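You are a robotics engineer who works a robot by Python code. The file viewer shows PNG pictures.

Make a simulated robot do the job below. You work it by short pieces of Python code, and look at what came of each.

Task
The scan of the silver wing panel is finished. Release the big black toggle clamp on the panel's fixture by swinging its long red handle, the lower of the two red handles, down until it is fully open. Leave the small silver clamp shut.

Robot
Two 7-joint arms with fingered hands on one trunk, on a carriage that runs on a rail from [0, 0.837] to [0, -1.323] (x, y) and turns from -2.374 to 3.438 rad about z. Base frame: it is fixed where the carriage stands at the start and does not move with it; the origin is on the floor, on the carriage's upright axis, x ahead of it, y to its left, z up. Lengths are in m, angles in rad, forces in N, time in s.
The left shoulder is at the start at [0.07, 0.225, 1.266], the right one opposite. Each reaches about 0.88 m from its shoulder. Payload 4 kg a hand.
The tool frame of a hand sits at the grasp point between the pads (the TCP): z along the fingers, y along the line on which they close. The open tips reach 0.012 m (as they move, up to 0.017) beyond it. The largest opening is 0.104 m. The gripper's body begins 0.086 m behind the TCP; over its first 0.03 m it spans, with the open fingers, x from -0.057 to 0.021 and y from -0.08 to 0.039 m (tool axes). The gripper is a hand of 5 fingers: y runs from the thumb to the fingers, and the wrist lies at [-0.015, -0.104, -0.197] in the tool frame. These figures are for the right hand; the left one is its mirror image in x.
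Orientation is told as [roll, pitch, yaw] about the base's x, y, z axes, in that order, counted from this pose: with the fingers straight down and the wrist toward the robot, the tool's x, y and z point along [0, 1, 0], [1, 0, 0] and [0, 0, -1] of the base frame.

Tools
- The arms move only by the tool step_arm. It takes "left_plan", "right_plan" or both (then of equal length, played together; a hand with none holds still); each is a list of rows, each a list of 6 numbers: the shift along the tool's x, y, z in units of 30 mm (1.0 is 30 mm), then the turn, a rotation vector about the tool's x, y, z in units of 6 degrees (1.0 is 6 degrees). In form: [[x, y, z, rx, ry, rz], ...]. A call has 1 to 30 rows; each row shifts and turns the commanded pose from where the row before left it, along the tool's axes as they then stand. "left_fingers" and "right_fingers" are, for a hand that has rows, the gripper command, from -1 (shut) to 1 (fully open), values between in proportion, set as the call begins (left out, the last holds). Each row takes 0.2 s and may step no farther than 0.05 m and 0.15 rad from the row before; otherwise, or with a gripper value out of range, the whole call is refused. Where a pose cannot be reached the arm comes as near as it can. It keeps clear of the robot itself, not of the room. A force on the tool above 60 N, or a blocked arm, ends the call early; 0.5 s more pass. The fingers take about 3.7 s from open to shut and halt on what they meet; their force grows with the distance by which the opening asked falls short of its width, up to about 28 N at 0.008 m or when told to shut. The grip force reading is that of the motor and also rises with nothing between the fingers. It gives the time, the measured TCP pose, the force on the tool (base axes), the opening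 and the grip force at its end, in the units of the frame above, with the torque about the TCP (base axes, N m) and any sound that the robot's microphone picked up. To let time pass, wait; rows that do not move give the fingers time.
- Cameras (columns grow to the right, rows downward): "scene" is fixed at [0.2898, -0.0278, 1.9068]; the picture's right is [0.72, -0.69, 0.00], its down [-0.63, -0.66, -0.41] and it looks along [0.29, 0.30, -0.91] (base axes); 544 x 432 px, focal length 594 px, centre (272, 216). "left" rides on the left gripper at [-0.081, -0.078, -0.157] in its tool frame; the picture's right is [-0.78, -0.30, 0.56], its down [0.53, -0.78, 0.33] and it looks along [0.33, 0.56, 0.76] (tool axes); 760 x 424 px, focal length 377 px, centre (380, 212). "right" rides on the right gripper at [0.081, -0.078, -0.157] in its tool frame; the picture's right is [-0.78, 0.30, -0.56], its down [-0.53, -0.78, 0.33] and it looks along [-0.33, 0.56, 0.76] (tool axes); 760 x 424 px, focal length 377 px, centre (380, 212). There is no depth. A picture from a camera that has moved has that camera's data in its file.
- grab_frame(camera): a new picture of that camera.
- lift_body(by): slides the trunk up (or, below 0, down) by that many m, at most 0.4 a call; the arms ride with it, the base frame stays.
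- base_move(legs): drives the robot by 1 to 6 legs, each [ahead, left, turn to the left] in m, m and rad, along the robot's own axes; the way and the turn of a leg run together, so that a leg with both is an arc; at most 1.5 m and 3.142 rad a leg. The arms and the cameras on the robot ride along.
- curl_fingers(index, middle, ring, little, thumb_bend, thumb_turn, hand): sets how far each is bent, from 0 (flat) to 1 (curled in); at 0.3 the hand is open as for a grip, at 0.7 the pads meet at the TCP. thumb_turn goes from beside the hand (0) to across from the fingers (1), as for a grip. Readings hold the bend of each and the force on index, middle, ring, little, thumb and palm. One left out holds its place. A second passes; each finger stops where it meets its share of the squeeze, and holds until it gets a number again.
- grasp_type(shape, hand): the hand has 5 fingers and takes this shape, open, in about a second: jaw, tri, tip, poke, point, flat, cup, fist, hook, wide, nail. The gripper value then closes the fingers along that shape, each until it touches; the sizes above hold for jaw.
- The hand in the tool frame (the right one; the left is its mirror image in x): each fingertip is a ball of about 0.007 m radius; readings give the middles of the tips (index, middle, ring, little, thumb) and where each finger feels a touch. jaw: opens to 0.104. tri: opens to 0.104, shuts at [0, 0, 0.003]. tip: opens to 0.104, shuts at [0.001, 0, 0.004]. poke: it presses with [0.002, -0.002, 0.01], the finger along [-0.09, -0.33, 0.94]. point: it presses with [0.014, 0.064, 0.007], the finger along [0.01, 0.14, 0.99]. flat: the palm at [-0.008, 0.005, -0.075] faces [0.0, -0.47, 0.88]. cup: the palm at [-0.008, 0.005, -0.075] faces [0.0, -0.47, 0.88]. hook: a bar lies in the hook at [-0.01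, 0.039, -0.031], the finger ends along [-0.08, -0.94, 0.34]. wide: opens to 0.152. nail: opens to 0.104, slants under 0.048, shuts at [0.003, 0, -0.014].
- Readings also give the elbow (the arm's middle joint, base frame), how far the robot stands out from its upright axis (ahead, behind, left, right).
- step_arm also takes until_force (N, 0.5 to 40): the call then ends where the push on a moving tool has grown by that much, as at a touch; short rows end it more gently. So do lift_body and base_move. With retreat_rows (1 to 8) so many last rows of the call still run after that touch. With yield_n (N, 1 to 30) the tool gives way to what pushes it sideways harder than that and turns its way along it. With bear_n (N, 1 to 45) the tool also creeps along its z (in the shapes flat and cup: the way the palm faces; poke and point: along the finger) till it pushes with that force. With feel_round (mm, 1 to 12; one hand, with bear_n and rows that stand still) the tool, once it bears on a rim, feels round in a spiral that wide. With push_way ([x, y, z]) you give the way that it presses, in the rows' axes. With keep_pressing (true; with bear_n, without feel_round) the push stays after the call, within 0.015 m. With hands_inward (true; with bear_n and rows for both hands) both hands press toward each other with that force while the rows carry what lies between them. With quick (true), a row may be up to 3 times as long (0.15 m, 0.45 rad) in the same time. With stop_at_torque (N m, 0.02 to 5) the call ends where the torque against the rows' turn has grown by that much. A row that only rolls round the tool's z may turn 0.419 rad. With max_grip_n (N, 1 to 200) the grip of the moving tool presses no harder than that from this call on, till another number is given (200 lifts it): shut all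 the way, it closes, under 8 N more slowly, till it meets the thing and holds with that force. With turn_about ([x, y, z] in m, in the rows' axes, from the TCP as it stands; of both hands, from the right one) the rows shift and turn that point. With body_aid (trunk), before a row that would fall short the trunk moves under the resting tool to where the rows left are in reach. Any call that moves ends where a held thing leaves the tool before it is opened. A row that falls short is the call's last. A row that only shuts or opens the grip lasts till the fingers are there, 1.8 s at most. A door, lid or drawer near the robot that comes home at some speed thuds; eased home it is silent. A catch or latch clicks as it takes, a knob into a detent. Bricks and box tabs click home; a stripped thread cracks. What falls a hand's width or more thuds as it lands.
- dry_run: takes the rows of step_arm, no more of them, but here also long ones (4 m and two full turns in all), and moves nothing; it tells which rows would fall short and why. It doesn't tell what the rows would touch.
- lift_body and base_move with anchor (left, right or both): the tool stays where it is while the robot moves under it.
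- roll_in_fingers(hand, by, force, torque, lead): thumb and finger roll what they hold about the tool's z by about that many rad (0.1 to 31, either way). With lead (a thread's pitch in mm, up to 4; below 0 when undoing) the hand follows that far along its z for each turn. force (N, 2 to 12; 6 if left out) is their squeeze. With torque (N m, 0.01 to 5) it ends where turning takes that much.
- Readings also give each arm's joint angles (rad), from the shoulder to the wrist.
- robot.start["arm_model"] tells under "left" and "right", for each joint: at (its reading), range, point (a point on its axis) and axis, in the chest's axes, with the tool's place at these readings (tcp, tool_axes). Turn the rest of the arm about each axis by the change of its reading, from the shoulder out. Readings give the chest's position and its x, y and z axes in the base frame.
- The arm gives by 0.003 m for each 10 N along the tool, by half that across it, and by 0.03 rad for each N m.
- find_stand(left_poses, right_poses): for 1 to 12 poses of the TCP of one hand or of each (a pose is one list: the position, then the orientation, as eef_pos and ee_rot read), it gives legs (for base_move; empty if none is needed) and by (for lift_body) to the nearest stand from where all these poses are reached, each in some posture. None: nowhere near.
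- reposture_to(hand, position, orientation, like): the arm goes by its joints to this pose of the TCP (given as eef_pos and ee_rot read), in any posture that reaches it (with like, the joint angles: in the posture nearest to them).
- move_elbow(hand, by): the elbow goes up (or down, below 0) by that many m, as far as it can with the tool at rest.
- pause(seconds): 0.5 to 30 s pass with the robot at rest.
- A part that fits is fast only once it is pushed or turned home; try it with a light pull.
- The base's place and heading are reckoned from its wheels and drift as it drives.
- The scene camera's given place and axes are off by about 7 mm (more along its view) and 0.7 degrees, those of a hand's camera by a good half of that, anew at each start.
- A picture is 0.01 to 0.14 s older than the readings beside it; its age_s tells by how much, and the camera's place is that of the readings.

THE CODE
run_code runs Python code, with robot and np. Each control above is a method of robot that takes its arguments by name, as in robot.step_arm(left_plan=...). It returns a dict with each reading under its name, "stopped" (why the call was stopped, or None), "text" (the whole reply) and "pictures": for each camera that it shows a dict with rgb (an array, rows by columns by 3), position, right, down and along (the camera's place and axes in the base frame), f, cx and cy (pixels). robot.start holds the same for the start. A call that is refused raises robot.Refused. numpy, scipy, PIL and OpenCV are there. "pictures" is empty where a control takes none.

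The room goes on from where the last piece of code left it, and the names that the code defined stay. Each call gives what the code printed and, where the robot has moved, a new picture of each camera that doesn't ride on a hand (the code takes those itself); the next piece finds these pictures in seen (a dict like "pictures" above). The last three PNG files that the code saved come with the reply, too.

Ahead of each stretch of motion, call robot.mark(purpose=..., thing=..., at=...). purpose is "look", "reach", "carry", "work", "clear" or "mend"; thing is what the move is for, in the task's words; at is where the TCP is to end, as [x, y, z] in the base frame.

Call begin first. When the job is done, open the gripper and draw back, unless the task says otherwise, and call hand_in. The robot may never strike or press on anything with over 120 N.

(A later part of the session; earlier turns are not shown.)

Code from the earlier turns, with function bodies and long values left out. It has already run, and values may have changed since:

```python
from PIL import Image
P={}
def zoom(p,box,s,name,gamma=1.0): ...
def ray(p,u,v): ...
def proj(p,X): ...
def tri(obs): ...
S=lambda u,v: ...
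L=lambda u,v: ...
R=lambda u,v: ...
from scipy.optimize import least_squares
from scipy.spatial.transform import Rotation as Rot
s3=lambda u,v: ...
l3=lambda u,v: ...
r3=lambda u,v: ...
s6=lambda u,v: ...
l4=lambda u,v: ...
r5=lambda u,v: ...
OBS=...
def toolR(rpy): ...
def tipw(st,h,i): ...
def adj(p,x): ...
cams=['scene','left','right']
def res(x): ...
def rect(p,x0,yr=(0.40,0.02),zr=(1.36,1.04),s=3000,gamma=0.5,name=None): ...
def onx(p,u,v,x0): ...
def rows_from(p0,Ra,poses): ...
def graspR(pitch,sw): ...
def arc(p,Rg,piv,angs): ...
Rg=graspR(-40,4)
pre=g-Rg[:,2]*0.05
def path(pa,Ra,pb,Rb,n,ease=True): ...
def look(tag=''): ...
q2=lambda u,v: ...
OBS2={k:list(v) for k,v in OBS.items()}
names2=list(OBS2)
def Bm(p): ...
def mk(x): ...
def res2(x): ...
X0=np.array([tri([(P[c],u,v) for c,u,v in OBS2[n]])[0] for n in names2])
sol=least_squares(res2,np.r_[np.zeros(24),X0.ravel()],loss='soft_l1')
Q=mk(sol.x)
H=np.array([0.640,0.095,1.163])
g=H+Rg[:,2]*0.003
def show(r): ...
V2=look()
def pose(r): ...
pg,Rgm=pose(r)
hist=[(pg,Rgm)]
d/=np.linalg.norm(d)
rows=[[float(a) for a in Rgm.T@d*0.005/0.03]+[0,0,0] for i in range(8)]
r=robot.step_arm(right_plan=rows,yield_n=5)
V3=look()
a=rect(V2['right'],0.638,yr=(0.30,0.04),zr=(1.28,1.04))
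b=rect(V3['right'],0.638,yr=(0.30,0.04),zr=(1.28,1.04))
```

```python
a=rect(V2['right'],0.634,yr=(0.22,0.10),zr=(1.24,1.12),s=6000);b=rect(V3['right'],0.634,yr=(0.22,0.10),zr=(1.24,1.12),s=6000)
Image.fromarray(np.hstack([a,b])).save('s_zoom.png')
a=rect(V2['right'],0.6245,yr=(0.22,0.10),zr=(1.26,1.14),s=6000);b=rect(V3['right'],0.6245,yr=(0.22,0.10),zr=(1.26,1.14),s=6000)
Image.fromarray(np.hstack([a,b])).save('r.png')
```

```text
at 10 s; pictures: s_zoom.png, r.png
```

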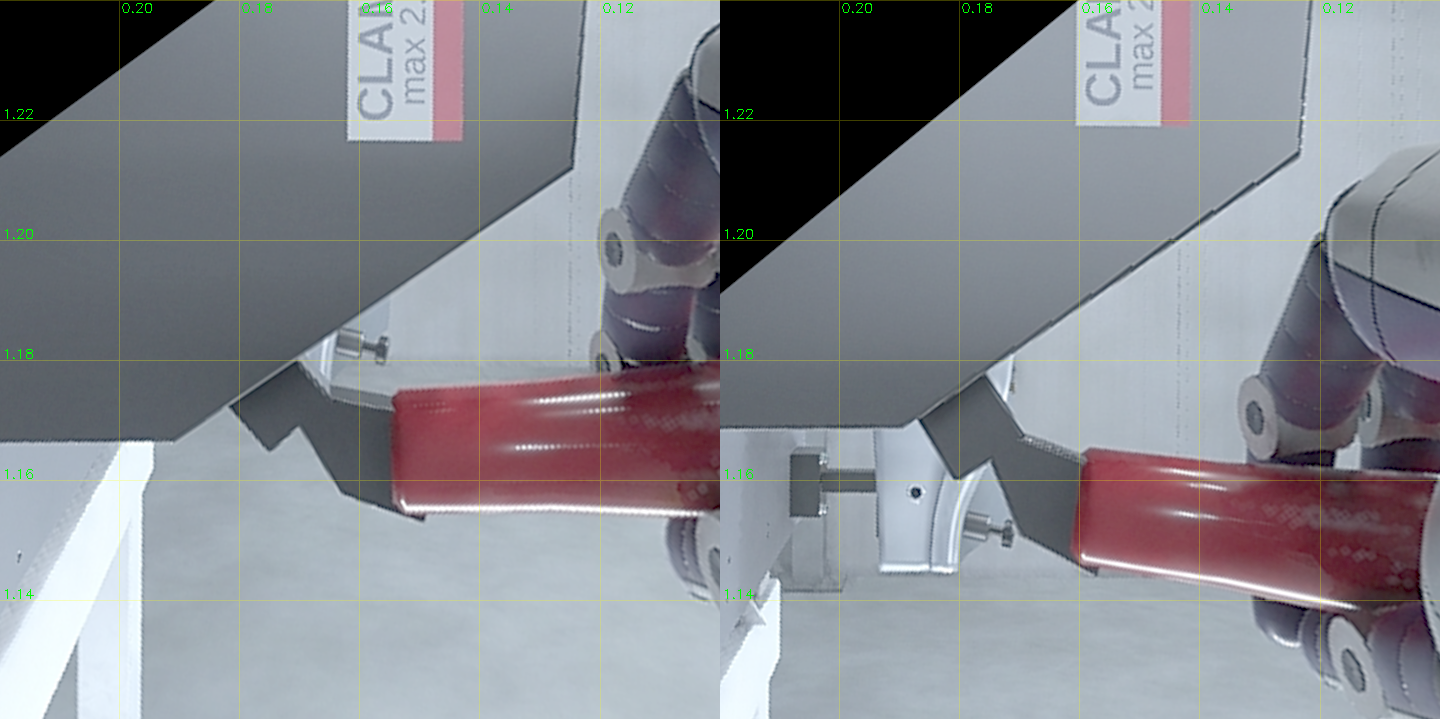

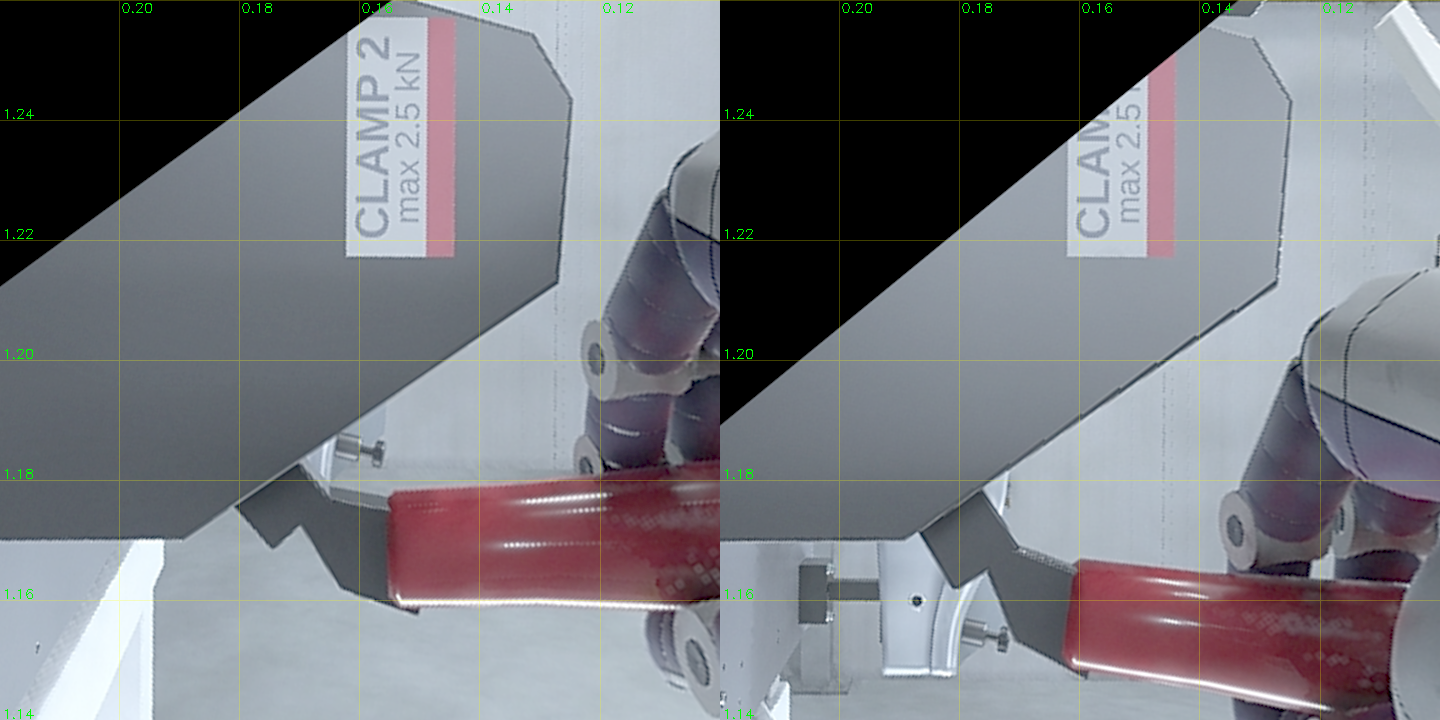

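```python
piv=np.array([0.640,0.205,1.1935])
pc,Rc=pose(r)
def swing(pc,Rc,piv,total,n,catch=0,off=np.zeros(3)):
    hp=np.array([0,0.008,-0.02]);h0=pc+Rc@hp;out=[]
    for i in range(1,n+1):
        t=i/n;k=min(1,t*2)
        M=Rot.from_rotvec([np.radians(total*t),0,0]).as_matrix()
        Rn=Rot.from_rotvec([np.radians(total*t+catch*k),0,0]).as_matrix()@Rc
        h=piv+M@(h0+off*k-piv)
        out.append((h-Rn@hp,Rn))
    return out
print(robot.dry_run(right_plan=rows_from(pc,Rc,swing(pc,Rc,piv,100,10,5)))['text'])
poses=swing(pc,Rc,piv,32,14,5,np.array([0.0005,-0.001,0]))
robot.mark(purpose='work',thing='long red handle of the big black toggle clamp',at=[float(a) for a in poses[-1][0]])
r=robot.step_arm(right_plan=rows_from(pc,Rc,poses),until_force=18)
show(r);hist.append(pose(r));print('aim',poses[-1][0])
V4=look()
Image.fromarray(V4['right']['rgb']).save('r.png');Image.fromarray(V4['left']['rgb']).save('l.png')
a=rect(V2['right'],0.634,yr=(0.26,0.10),zr=(1.22,1.06),s=4500);b=rect(V4['right'],0.634,yr=(0.26,0.10),zr=(1.22,1.06),s=4500)
Image.fromarray(np.hstack([a,b])).save('s_zoom.png')
```

```text
right hand would fall short: row 9, 10 (row 9: the arm would meet the robot's body; short by 0.016 m and 0.14 rad; the last pose is in reach with the trunk moved by -0.1 m; with body_aid the robot looks for a place from which the rows are in reach)
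right fingertips at the last pose, as now bent (base frame): [[0.653, 0.288, 1.11], [0.644, 0.297, 1.093], [0.597, 0.257, 1.068], [0.592, 0.258, 1.055], [0.644, 0.292, 1.105]]
stopped: None t 13.0
  eef_pos [0.6505, 0.1616, 1.0819]
  ee_rot [0.786, -0.579, -0.484]
  contact_force [7.2, 2.0, 3.4]
  wrist_torque [-0.08, 0.26, 0.06]
  opening 0.0091
  grasp_force 28.9
  finger forces [16.7, 5.8, 6.0, 0.0, 22.1, 0.1]
  fingertips [[0.008, 0.0117, 0.0014], [-0.0118, 0.0021, -0.0013], [-0.0253, -0.0045, -0.0659], [-0.0369, -0.0065, -0.0713], [0.0025, 0.003, -0.0022]]
  joint angles [1.215, 0.031, -1.56, 1.503, -0.215, -1.347, 2.204]
  elbow [0.3881, -0.2174, 1.1444]
  > right_touch: [[0.0111, 0.0213, -0.0228], [-0.0112, 0.0168, -0.0145], [-0.0273, 0.006, -0.0374], -, [0.0023, 0.0012, -0.0119]]
  > right joints allow a turn about the tool's z of: [1.396, -5.585]
aim [0.6499     0.15640407 1.08116108]
at 13 s; pictures: scene, r.png, l.png, s_zoom.png
```

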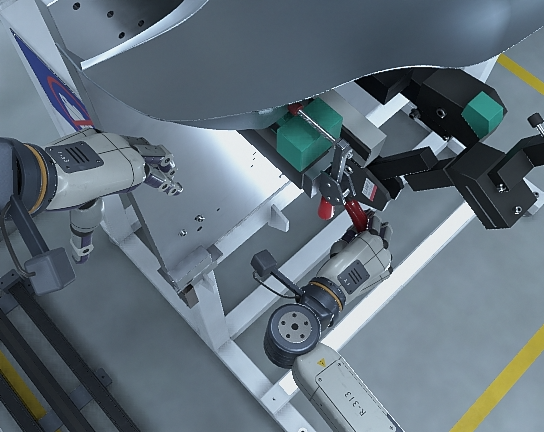

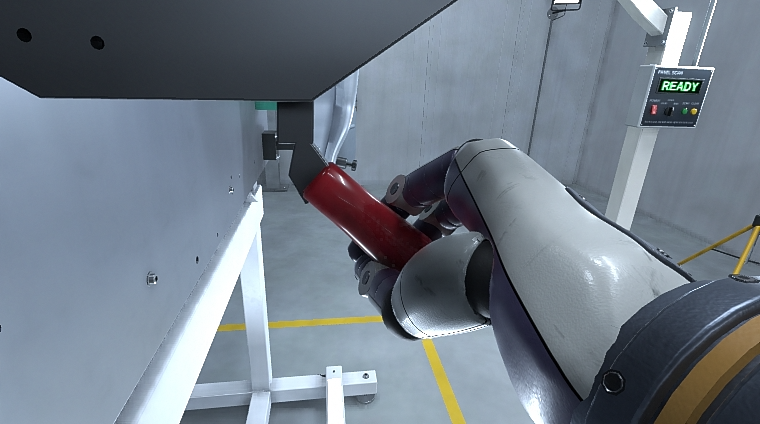

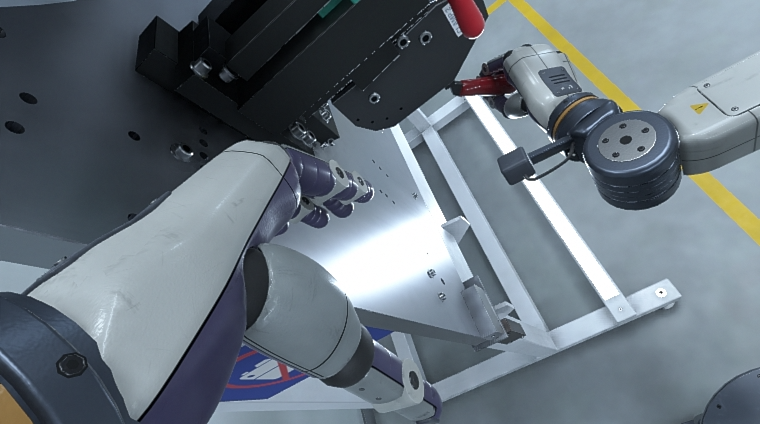

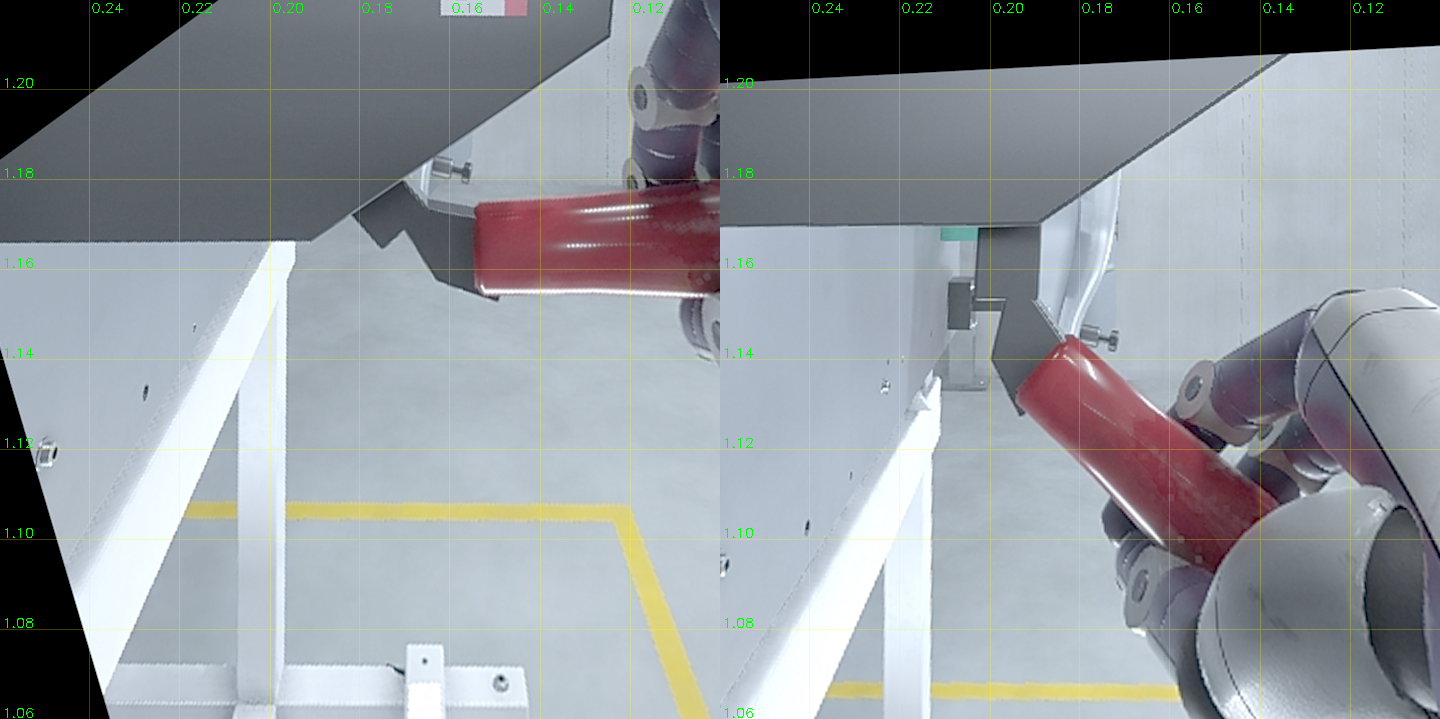

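```python
piv=np.array([0.640,0.2027,1.1933])
pc,Rc=pose(r)
poses=swing(pc,Rc,piv,44,22,0,np.array([0.0012,0,0]))
print(robot.dry_run(right_plan=rows_from(pc,Rc,poses))['text'])
robot.mark(purpose='work',thing='long red handle of the big black toggle clamp',at=[float(a) for a in poses[-1][0]])
r=robot.step_arm(right_plan=rows_from(pc,Rc,poses),until_force=12)
show(r);hist.append(pose(r));print('aim',poses[-1][0])
print('turned',np.degrees(Rot.from_matrix(hist[-1][1]@Rc.T).as_rotvec()))
V5=look()
Image.fromarray(V5['right']['rgb']).save('r.png');Image.fromarray(V5['left']['rgb']).save('l.png')
a=rect(V4['right'],0.634,yr=(0.28,0.12),zr=(1.20,1.04),s=4500);b=rect(V5['right'],0.634,yr=(0.28,0.12),zr=(1.20,1.04),s=4500)
Image.fromarray(np.hstack([a,b])).save('s_zoom.png')
```

```text
every row is in reach
right fingertips at the last pose, as now bent (base frame): [[0.655, 0.246, 1.09], [0.647, 0.246, 1.071], [0.599, 0.2, 1.064], [0.595, 0.196, 1.052], [0.647, 0.247, 1.084]]
stopped: stopped in row 17 (right hand): the force on the tool changed by as much as was asked; the commanded pose now lies on the row's line, as far along as the tool got t 16.8
  eef_pos [0.6496, 0.213, 1.0761]
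  ee_rot [1.23, -0.303, -0.679]
  contact_force [-2.0, -5.1, 0.2]
  wrist_torque [-0.18, 0.15, 0.03]
  opening 0.009
  grasp_force 28.4
  finger forces [13.8, 6.0, 15.3, 0.1, 26.4, 0.0]
  fingertips [[0.0077, 0.01, 0.0024], [-0.0118, 0.0011, -0.0007], [-0.0257, -0.0036, -0.066], [-0.0369, -0.0065, -0.0713], [0.002, 0.003, -0.0019]]
  joint angles [1.063, -0.091, -1.477, 1.323, -0.442, -1.213, 2.662]
  elbow [0.3671, -0.1727, 1.1029]
  > right_touch: [[0.011, 0.0195, -0.0218], [-0.0112, 0.017, -0.0149], [-0.0275, 0.0086, -0.0346], -, [0.0014, -0.005, -0.0198]]
  > right joints allow a turn about the tool's z of: [1.047, -3.84]
  > stopped in row 17 (right hand): the force on the tool changed by as much as was asked; the commanded pose now lies on the row's line, as far along as the tool got
aim [0.6517     0.25052008 1.08461509]
turned [27.78424691  0.31961795 -0.05986623]
at 17 s; pictures: scene, r.png, l.png, s_zoom.png
```

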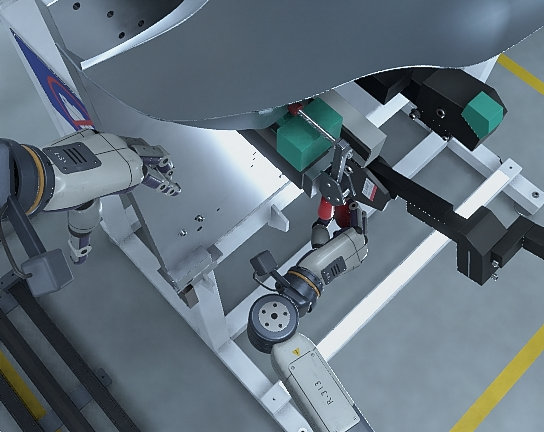

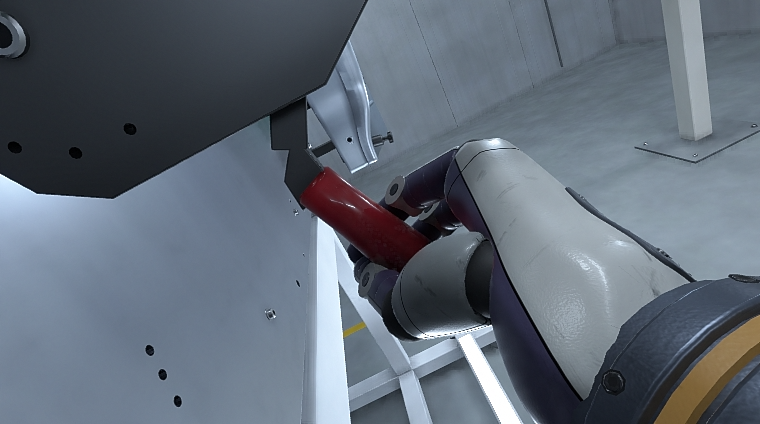

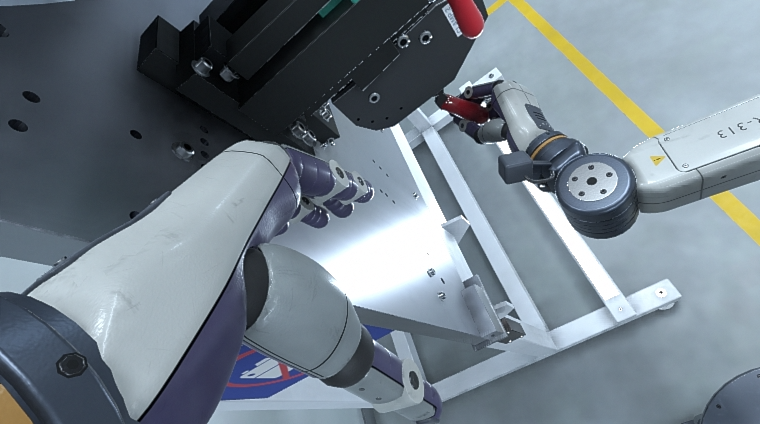

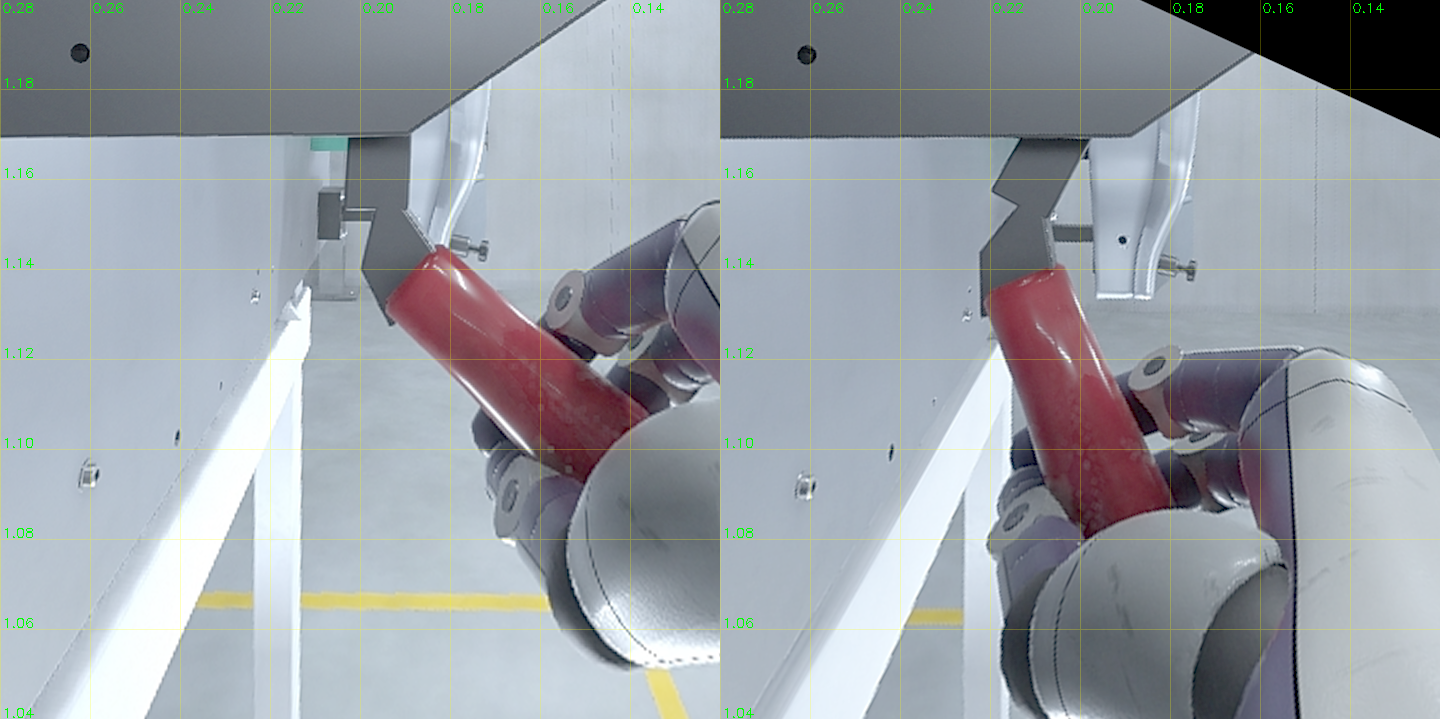

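```python
pc,Rc=pose(r)
poses=swing(pc,Rc,piv,5,5,0)
robot.mark(purpose='work',thing='long red handle of the big black toggle clamp',at=[float(a) for a in poses[-1][0]])
r=robot.step_arm(right_plan=rows_from(pc,Rc,poses),until_force=16)
show(r);hist.append(pose(r));print('aim',poses[-1][0])
print('turned',np.degrees(Rot.from_matrix(hist[-1][1]@Rc.T).as_rotvec()))
V6=look()
Image.fromarray(V6['right']['rgb']).save('r.png')
a=rect(V5['right'],0.634,yr=(0.26,0.16),zr=(1.20,1.10),s=7000);b=rect(V6['right'],0.634,yr=(0.26,0.16),zr=(1.20,1.10),s=7000)
Image.fromarray(np.hstack([a,b])).save('s_zoom.png')
Image.fromarray(np.hstack([V5['scene']['rgb'][60:320,284:544],V6['scene']['rgb'][60:320,284:544]])).resize((1560,780),Image.LANCZOS).save('l.png')
```

```text
stopped: stopped in row 5 (right hand): the force on the tool changed by as much as was asked; the commanded pose now lies on the row's line, as far along as the tool got t 18.6
  eef_pos [0.6504, 0.213, 1.0774]
  ee_rot [1.263, -0.271, -0.692]
  contact_force [-1.0, -4.5, -0.2]
  wrist_torque [-0.64, 0.3, 0.04]
  opening 0.0089
  grasp_force 27.5
  finger forces [12.9, 6.5, 26.5, 0.0, 28.6, 0.0]
  fingertips [[0.008, 0.0097, 0.002], [-0.0118, 0.0011, -0.0007], [-0.0257, -0.0036, -0.066], [-0.0369, -0.0065, -0.0713], [0.0012, 0.0015, -0.0013]]
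  joint angles [1.044, -0.093, -1.454, 1.319, -0.464, -1.203, 2.695]
  elbow [0.3598, -0.174, 1.0976]
  > right_touch: [[0.0101, 0.0193, -0.0204], [-0.0109, 0.016, -0.015], [-0.0271, 0.0082, -0.0339], -, [-0.0003, -0.0022, -0.0125]]
  > right joints allow a turn about the tool's z of: [1.222, -4.014]
  > stopped in row 5 (right hand): the force on the tool changed by as much as was asked; the commanded pose now lies on the row's line, as far along as the tool got
aim [0.6496     0.22317546 1.07744369]
turned [ 2.56441628  0.2711051  -0.20946718]
at 19 s; pictures: scene, r.png, s_zoom.png, l.png
```

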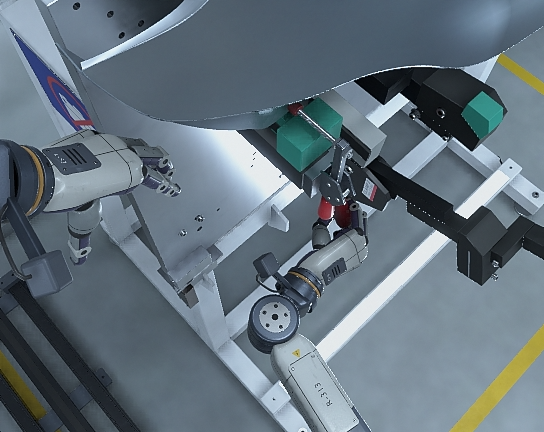

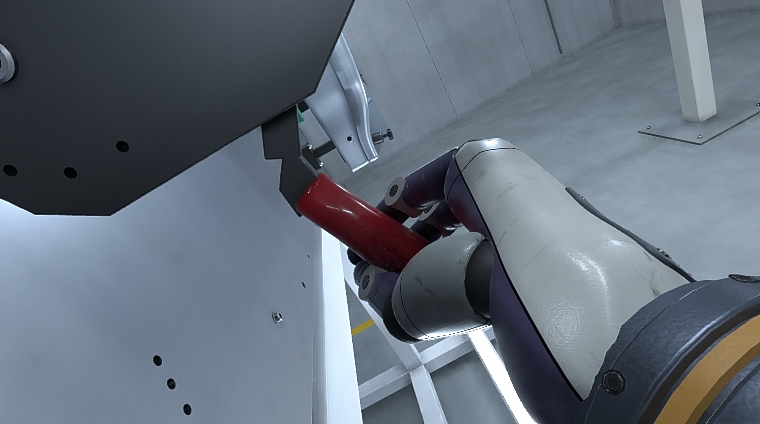

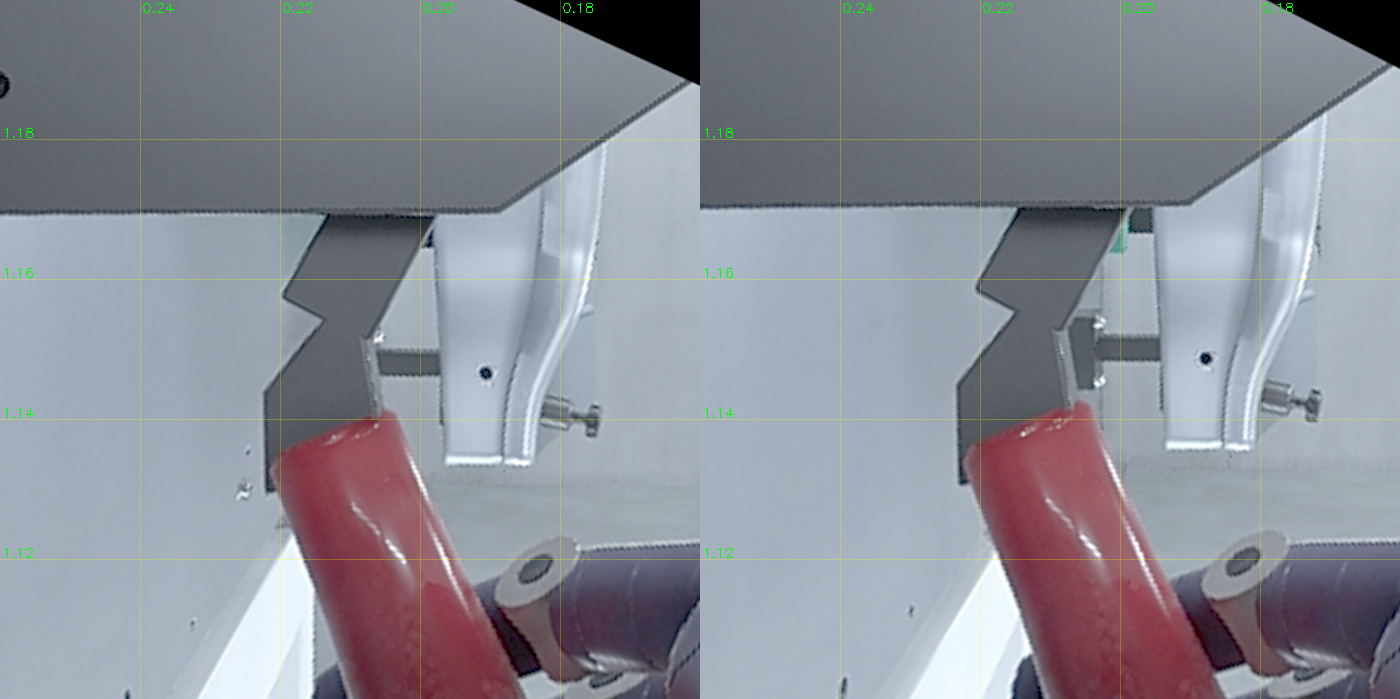

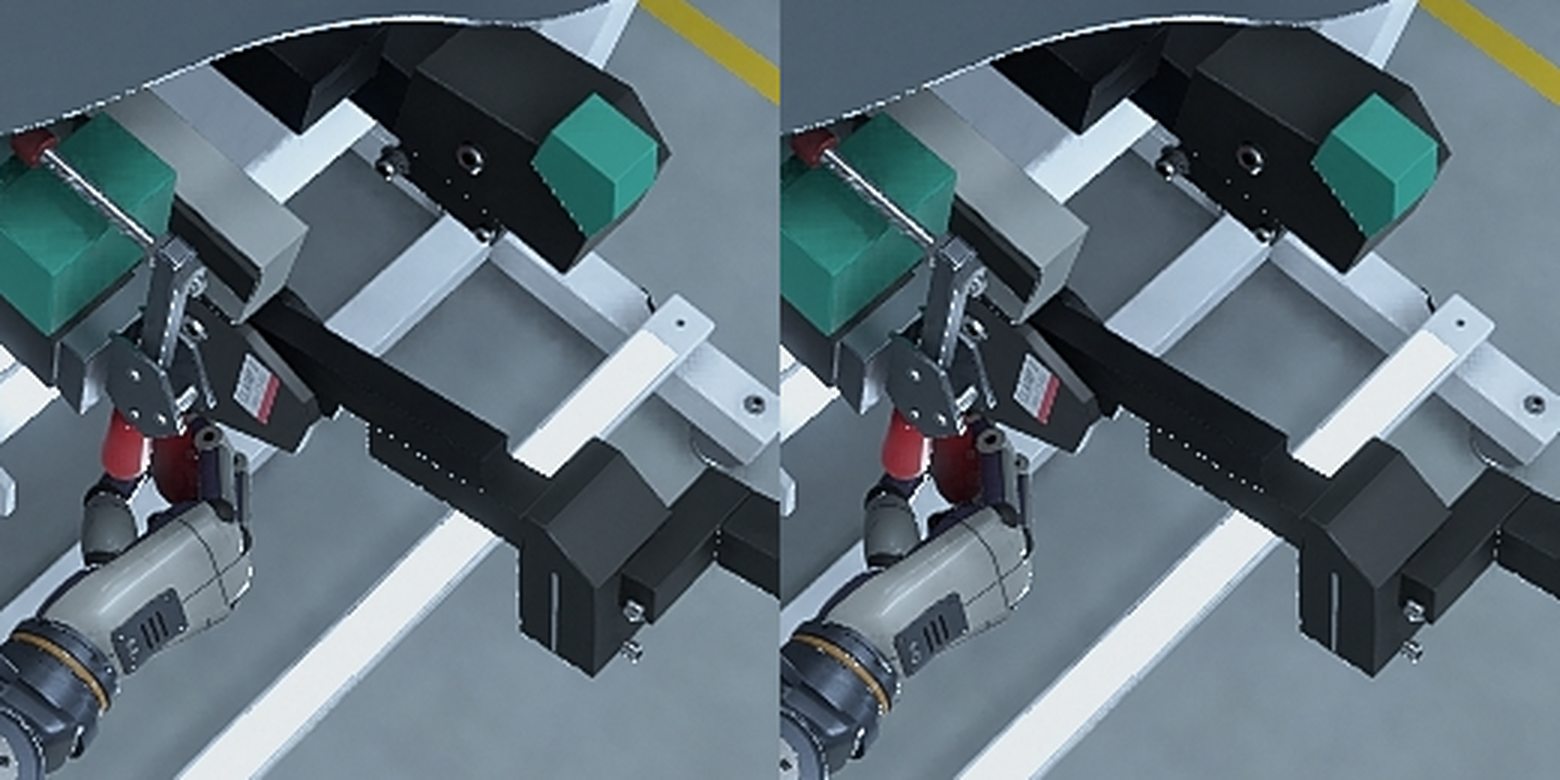

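```python
pc,Rc=pose(r)
p1=pc-Rc[:,2]*0.09
p2=p1+np.array([-0.045,-0.05,0.0])
poses=[]
for i in range(1,10):
    t=i/9;t=0.5*t+0.5*(3*t*t-2*t**3)
    poses.append(((1-t)**2*pc+2*t*(1-t)*p1+t*t*p2,Rc))
rows=rows_from(pc,Rc,poses)
dr=robot.dry_run(right_plan=rows)['text'];print(dr,p1,p2)
if dr.startswith('every'):
    robot.mark(purpose='clear',thing='long red handle of the big black toggle clamp',at=[float(a) for a in p2])
    r=robot.step_arm(right_plan=[[0]*6],right_fingers=0.4)
    show(r)
    if r['right_opening']>0.045:
        r=robot.step_arm(right_plan=rows,right_fingers=1)
        show(r)
    V7=look()
    Image.fromarray(V7['right']['rgb']).save('r.png');Image.fromarray(V7['left']['rgb']).save('l.png')
    a=rect(V6['right'],0.634,yr=(0.28,0.12),zr=(1.20,1.04),s=4500);b=rect(V7['right'],0.634,yr=(0.28,0.12),zr=(1.20,1.04),s=4500)
    Image.fromarray(np.hstack([a,b])).save('s_zoom.png')
```

```text
every row is in reach
right fingertips at the last pose, as now bent (base frame): [[0.552, 0.102, 1.106], [0.544, 0.098, 1.087], [0.498, 0.05, 1.09], [0.493, 0.044, 1.079], [0.544, 0.103, 1.098]] [0.59005174 0.15161668 1.10367121] [0.54505174 0.10161668 1.10367121]
stopped: None t 21.1
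  eef_pos [0.6475, 0.2095, 1.0786]
  ee_rot [1.252, -0.277, -0.69]
  contact_force [-4.6, -3.6, 0.8]
  wrist_torque [-0.04, 0.11, -0.16]
  opening 0.0742
  grasp_force 0.0
  finger forces [0.0, 0.0, 6.3, 0.1, 0.0, 0.0]
  fingertips [[0.0093, 0.043, 0.0049], [-0.0093, 0.0431, 0.0043], [-0.0254, -0.0087, -0.0544], [-0.0363, -0.0081, -0.0631], [0.0003, -0.0438, 0.0039]]
  joint angles [1.044, -0.087, -1.454, 1.337, -0.454, -1.215, 2.674]
  elbow [0.3598, -0.1754, 1.0966]
  > right_mean force: [-1.81, -1.17, -0.36]
  > right_touch: [-, -, [-0.0256, 0.0091, -0.0294], -, -]
  > right hand out of reach, approached as far as the arm can: row 1 (row 1: the arm can't take that pose from this posture; short by 0.0 m and 0.052 rad)
  > right joints allow a turn about the tool's z of: [1.047, -3.84]
stopped: None t 23.3
  eef_pos [0.5455, 0.1049, 1.1029]
  ee_rot [1.252, -0.275, -0.691]
  contact_force [0.3, 1.2, -0.1]
  wrist_torque [-0.01, 0.01, 0.03]
  opening 0.0973
  grasp_force 0.0
  finger forces [0.1, 0.0, 0.0, 0.0, 0.0, 0.0]
  fingertips [[0.0085, 0.0582, 0.0034], [-0.009, 0.0589, 0.0041], [-0.025, -0.0076, -0.055], [-0.036, -0.0087, -0.0621], [0.0003, -0.0587, 0.001]]
  joint angles [0.963, 0.246, -1.47, 1.988, -0.475, -1.499, 2.548]
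  elbow [0.344, -0.2878, 1.0751]
  > right joints allow a turn about the tool's z of: [1.571, -4.189]
at 24 s; pictures: scene, r.png, l.png, s_zoom.png
```

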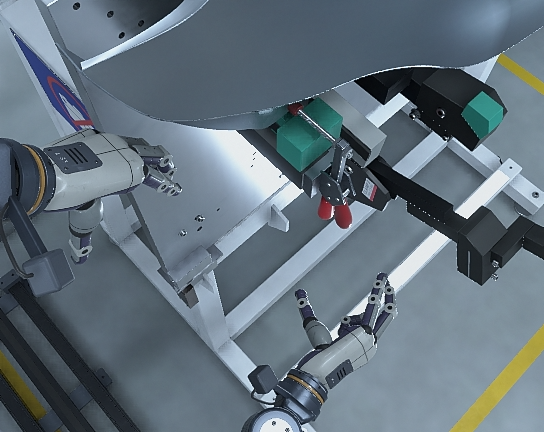

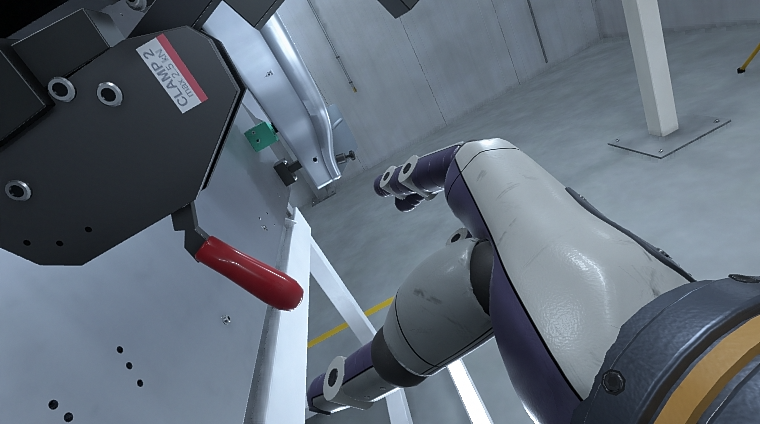

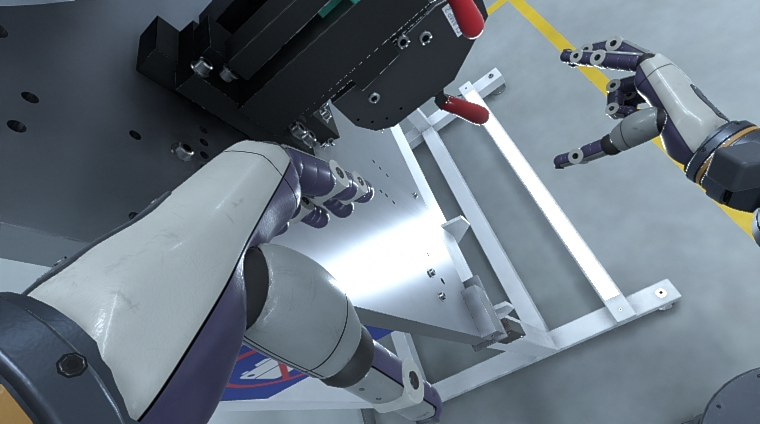

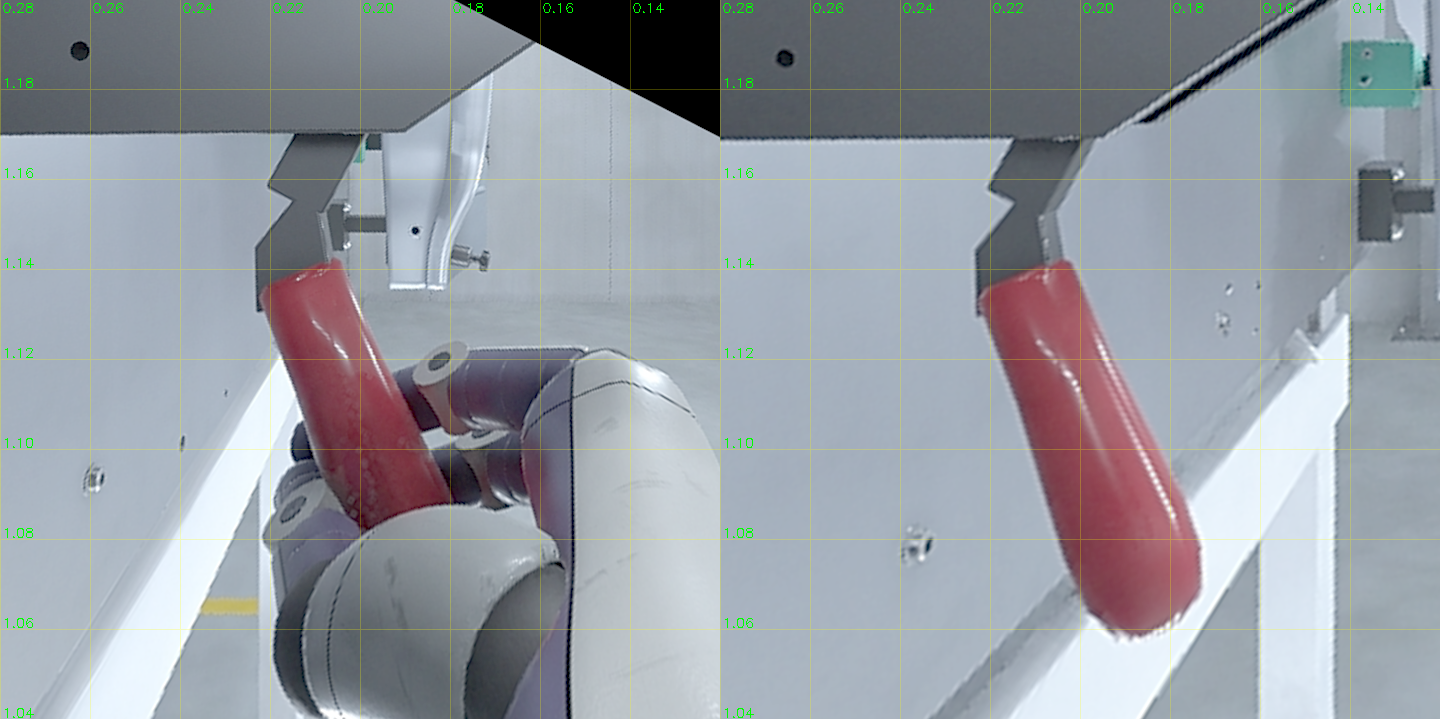

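Request:
hand_in()

```text
Handed in.
```

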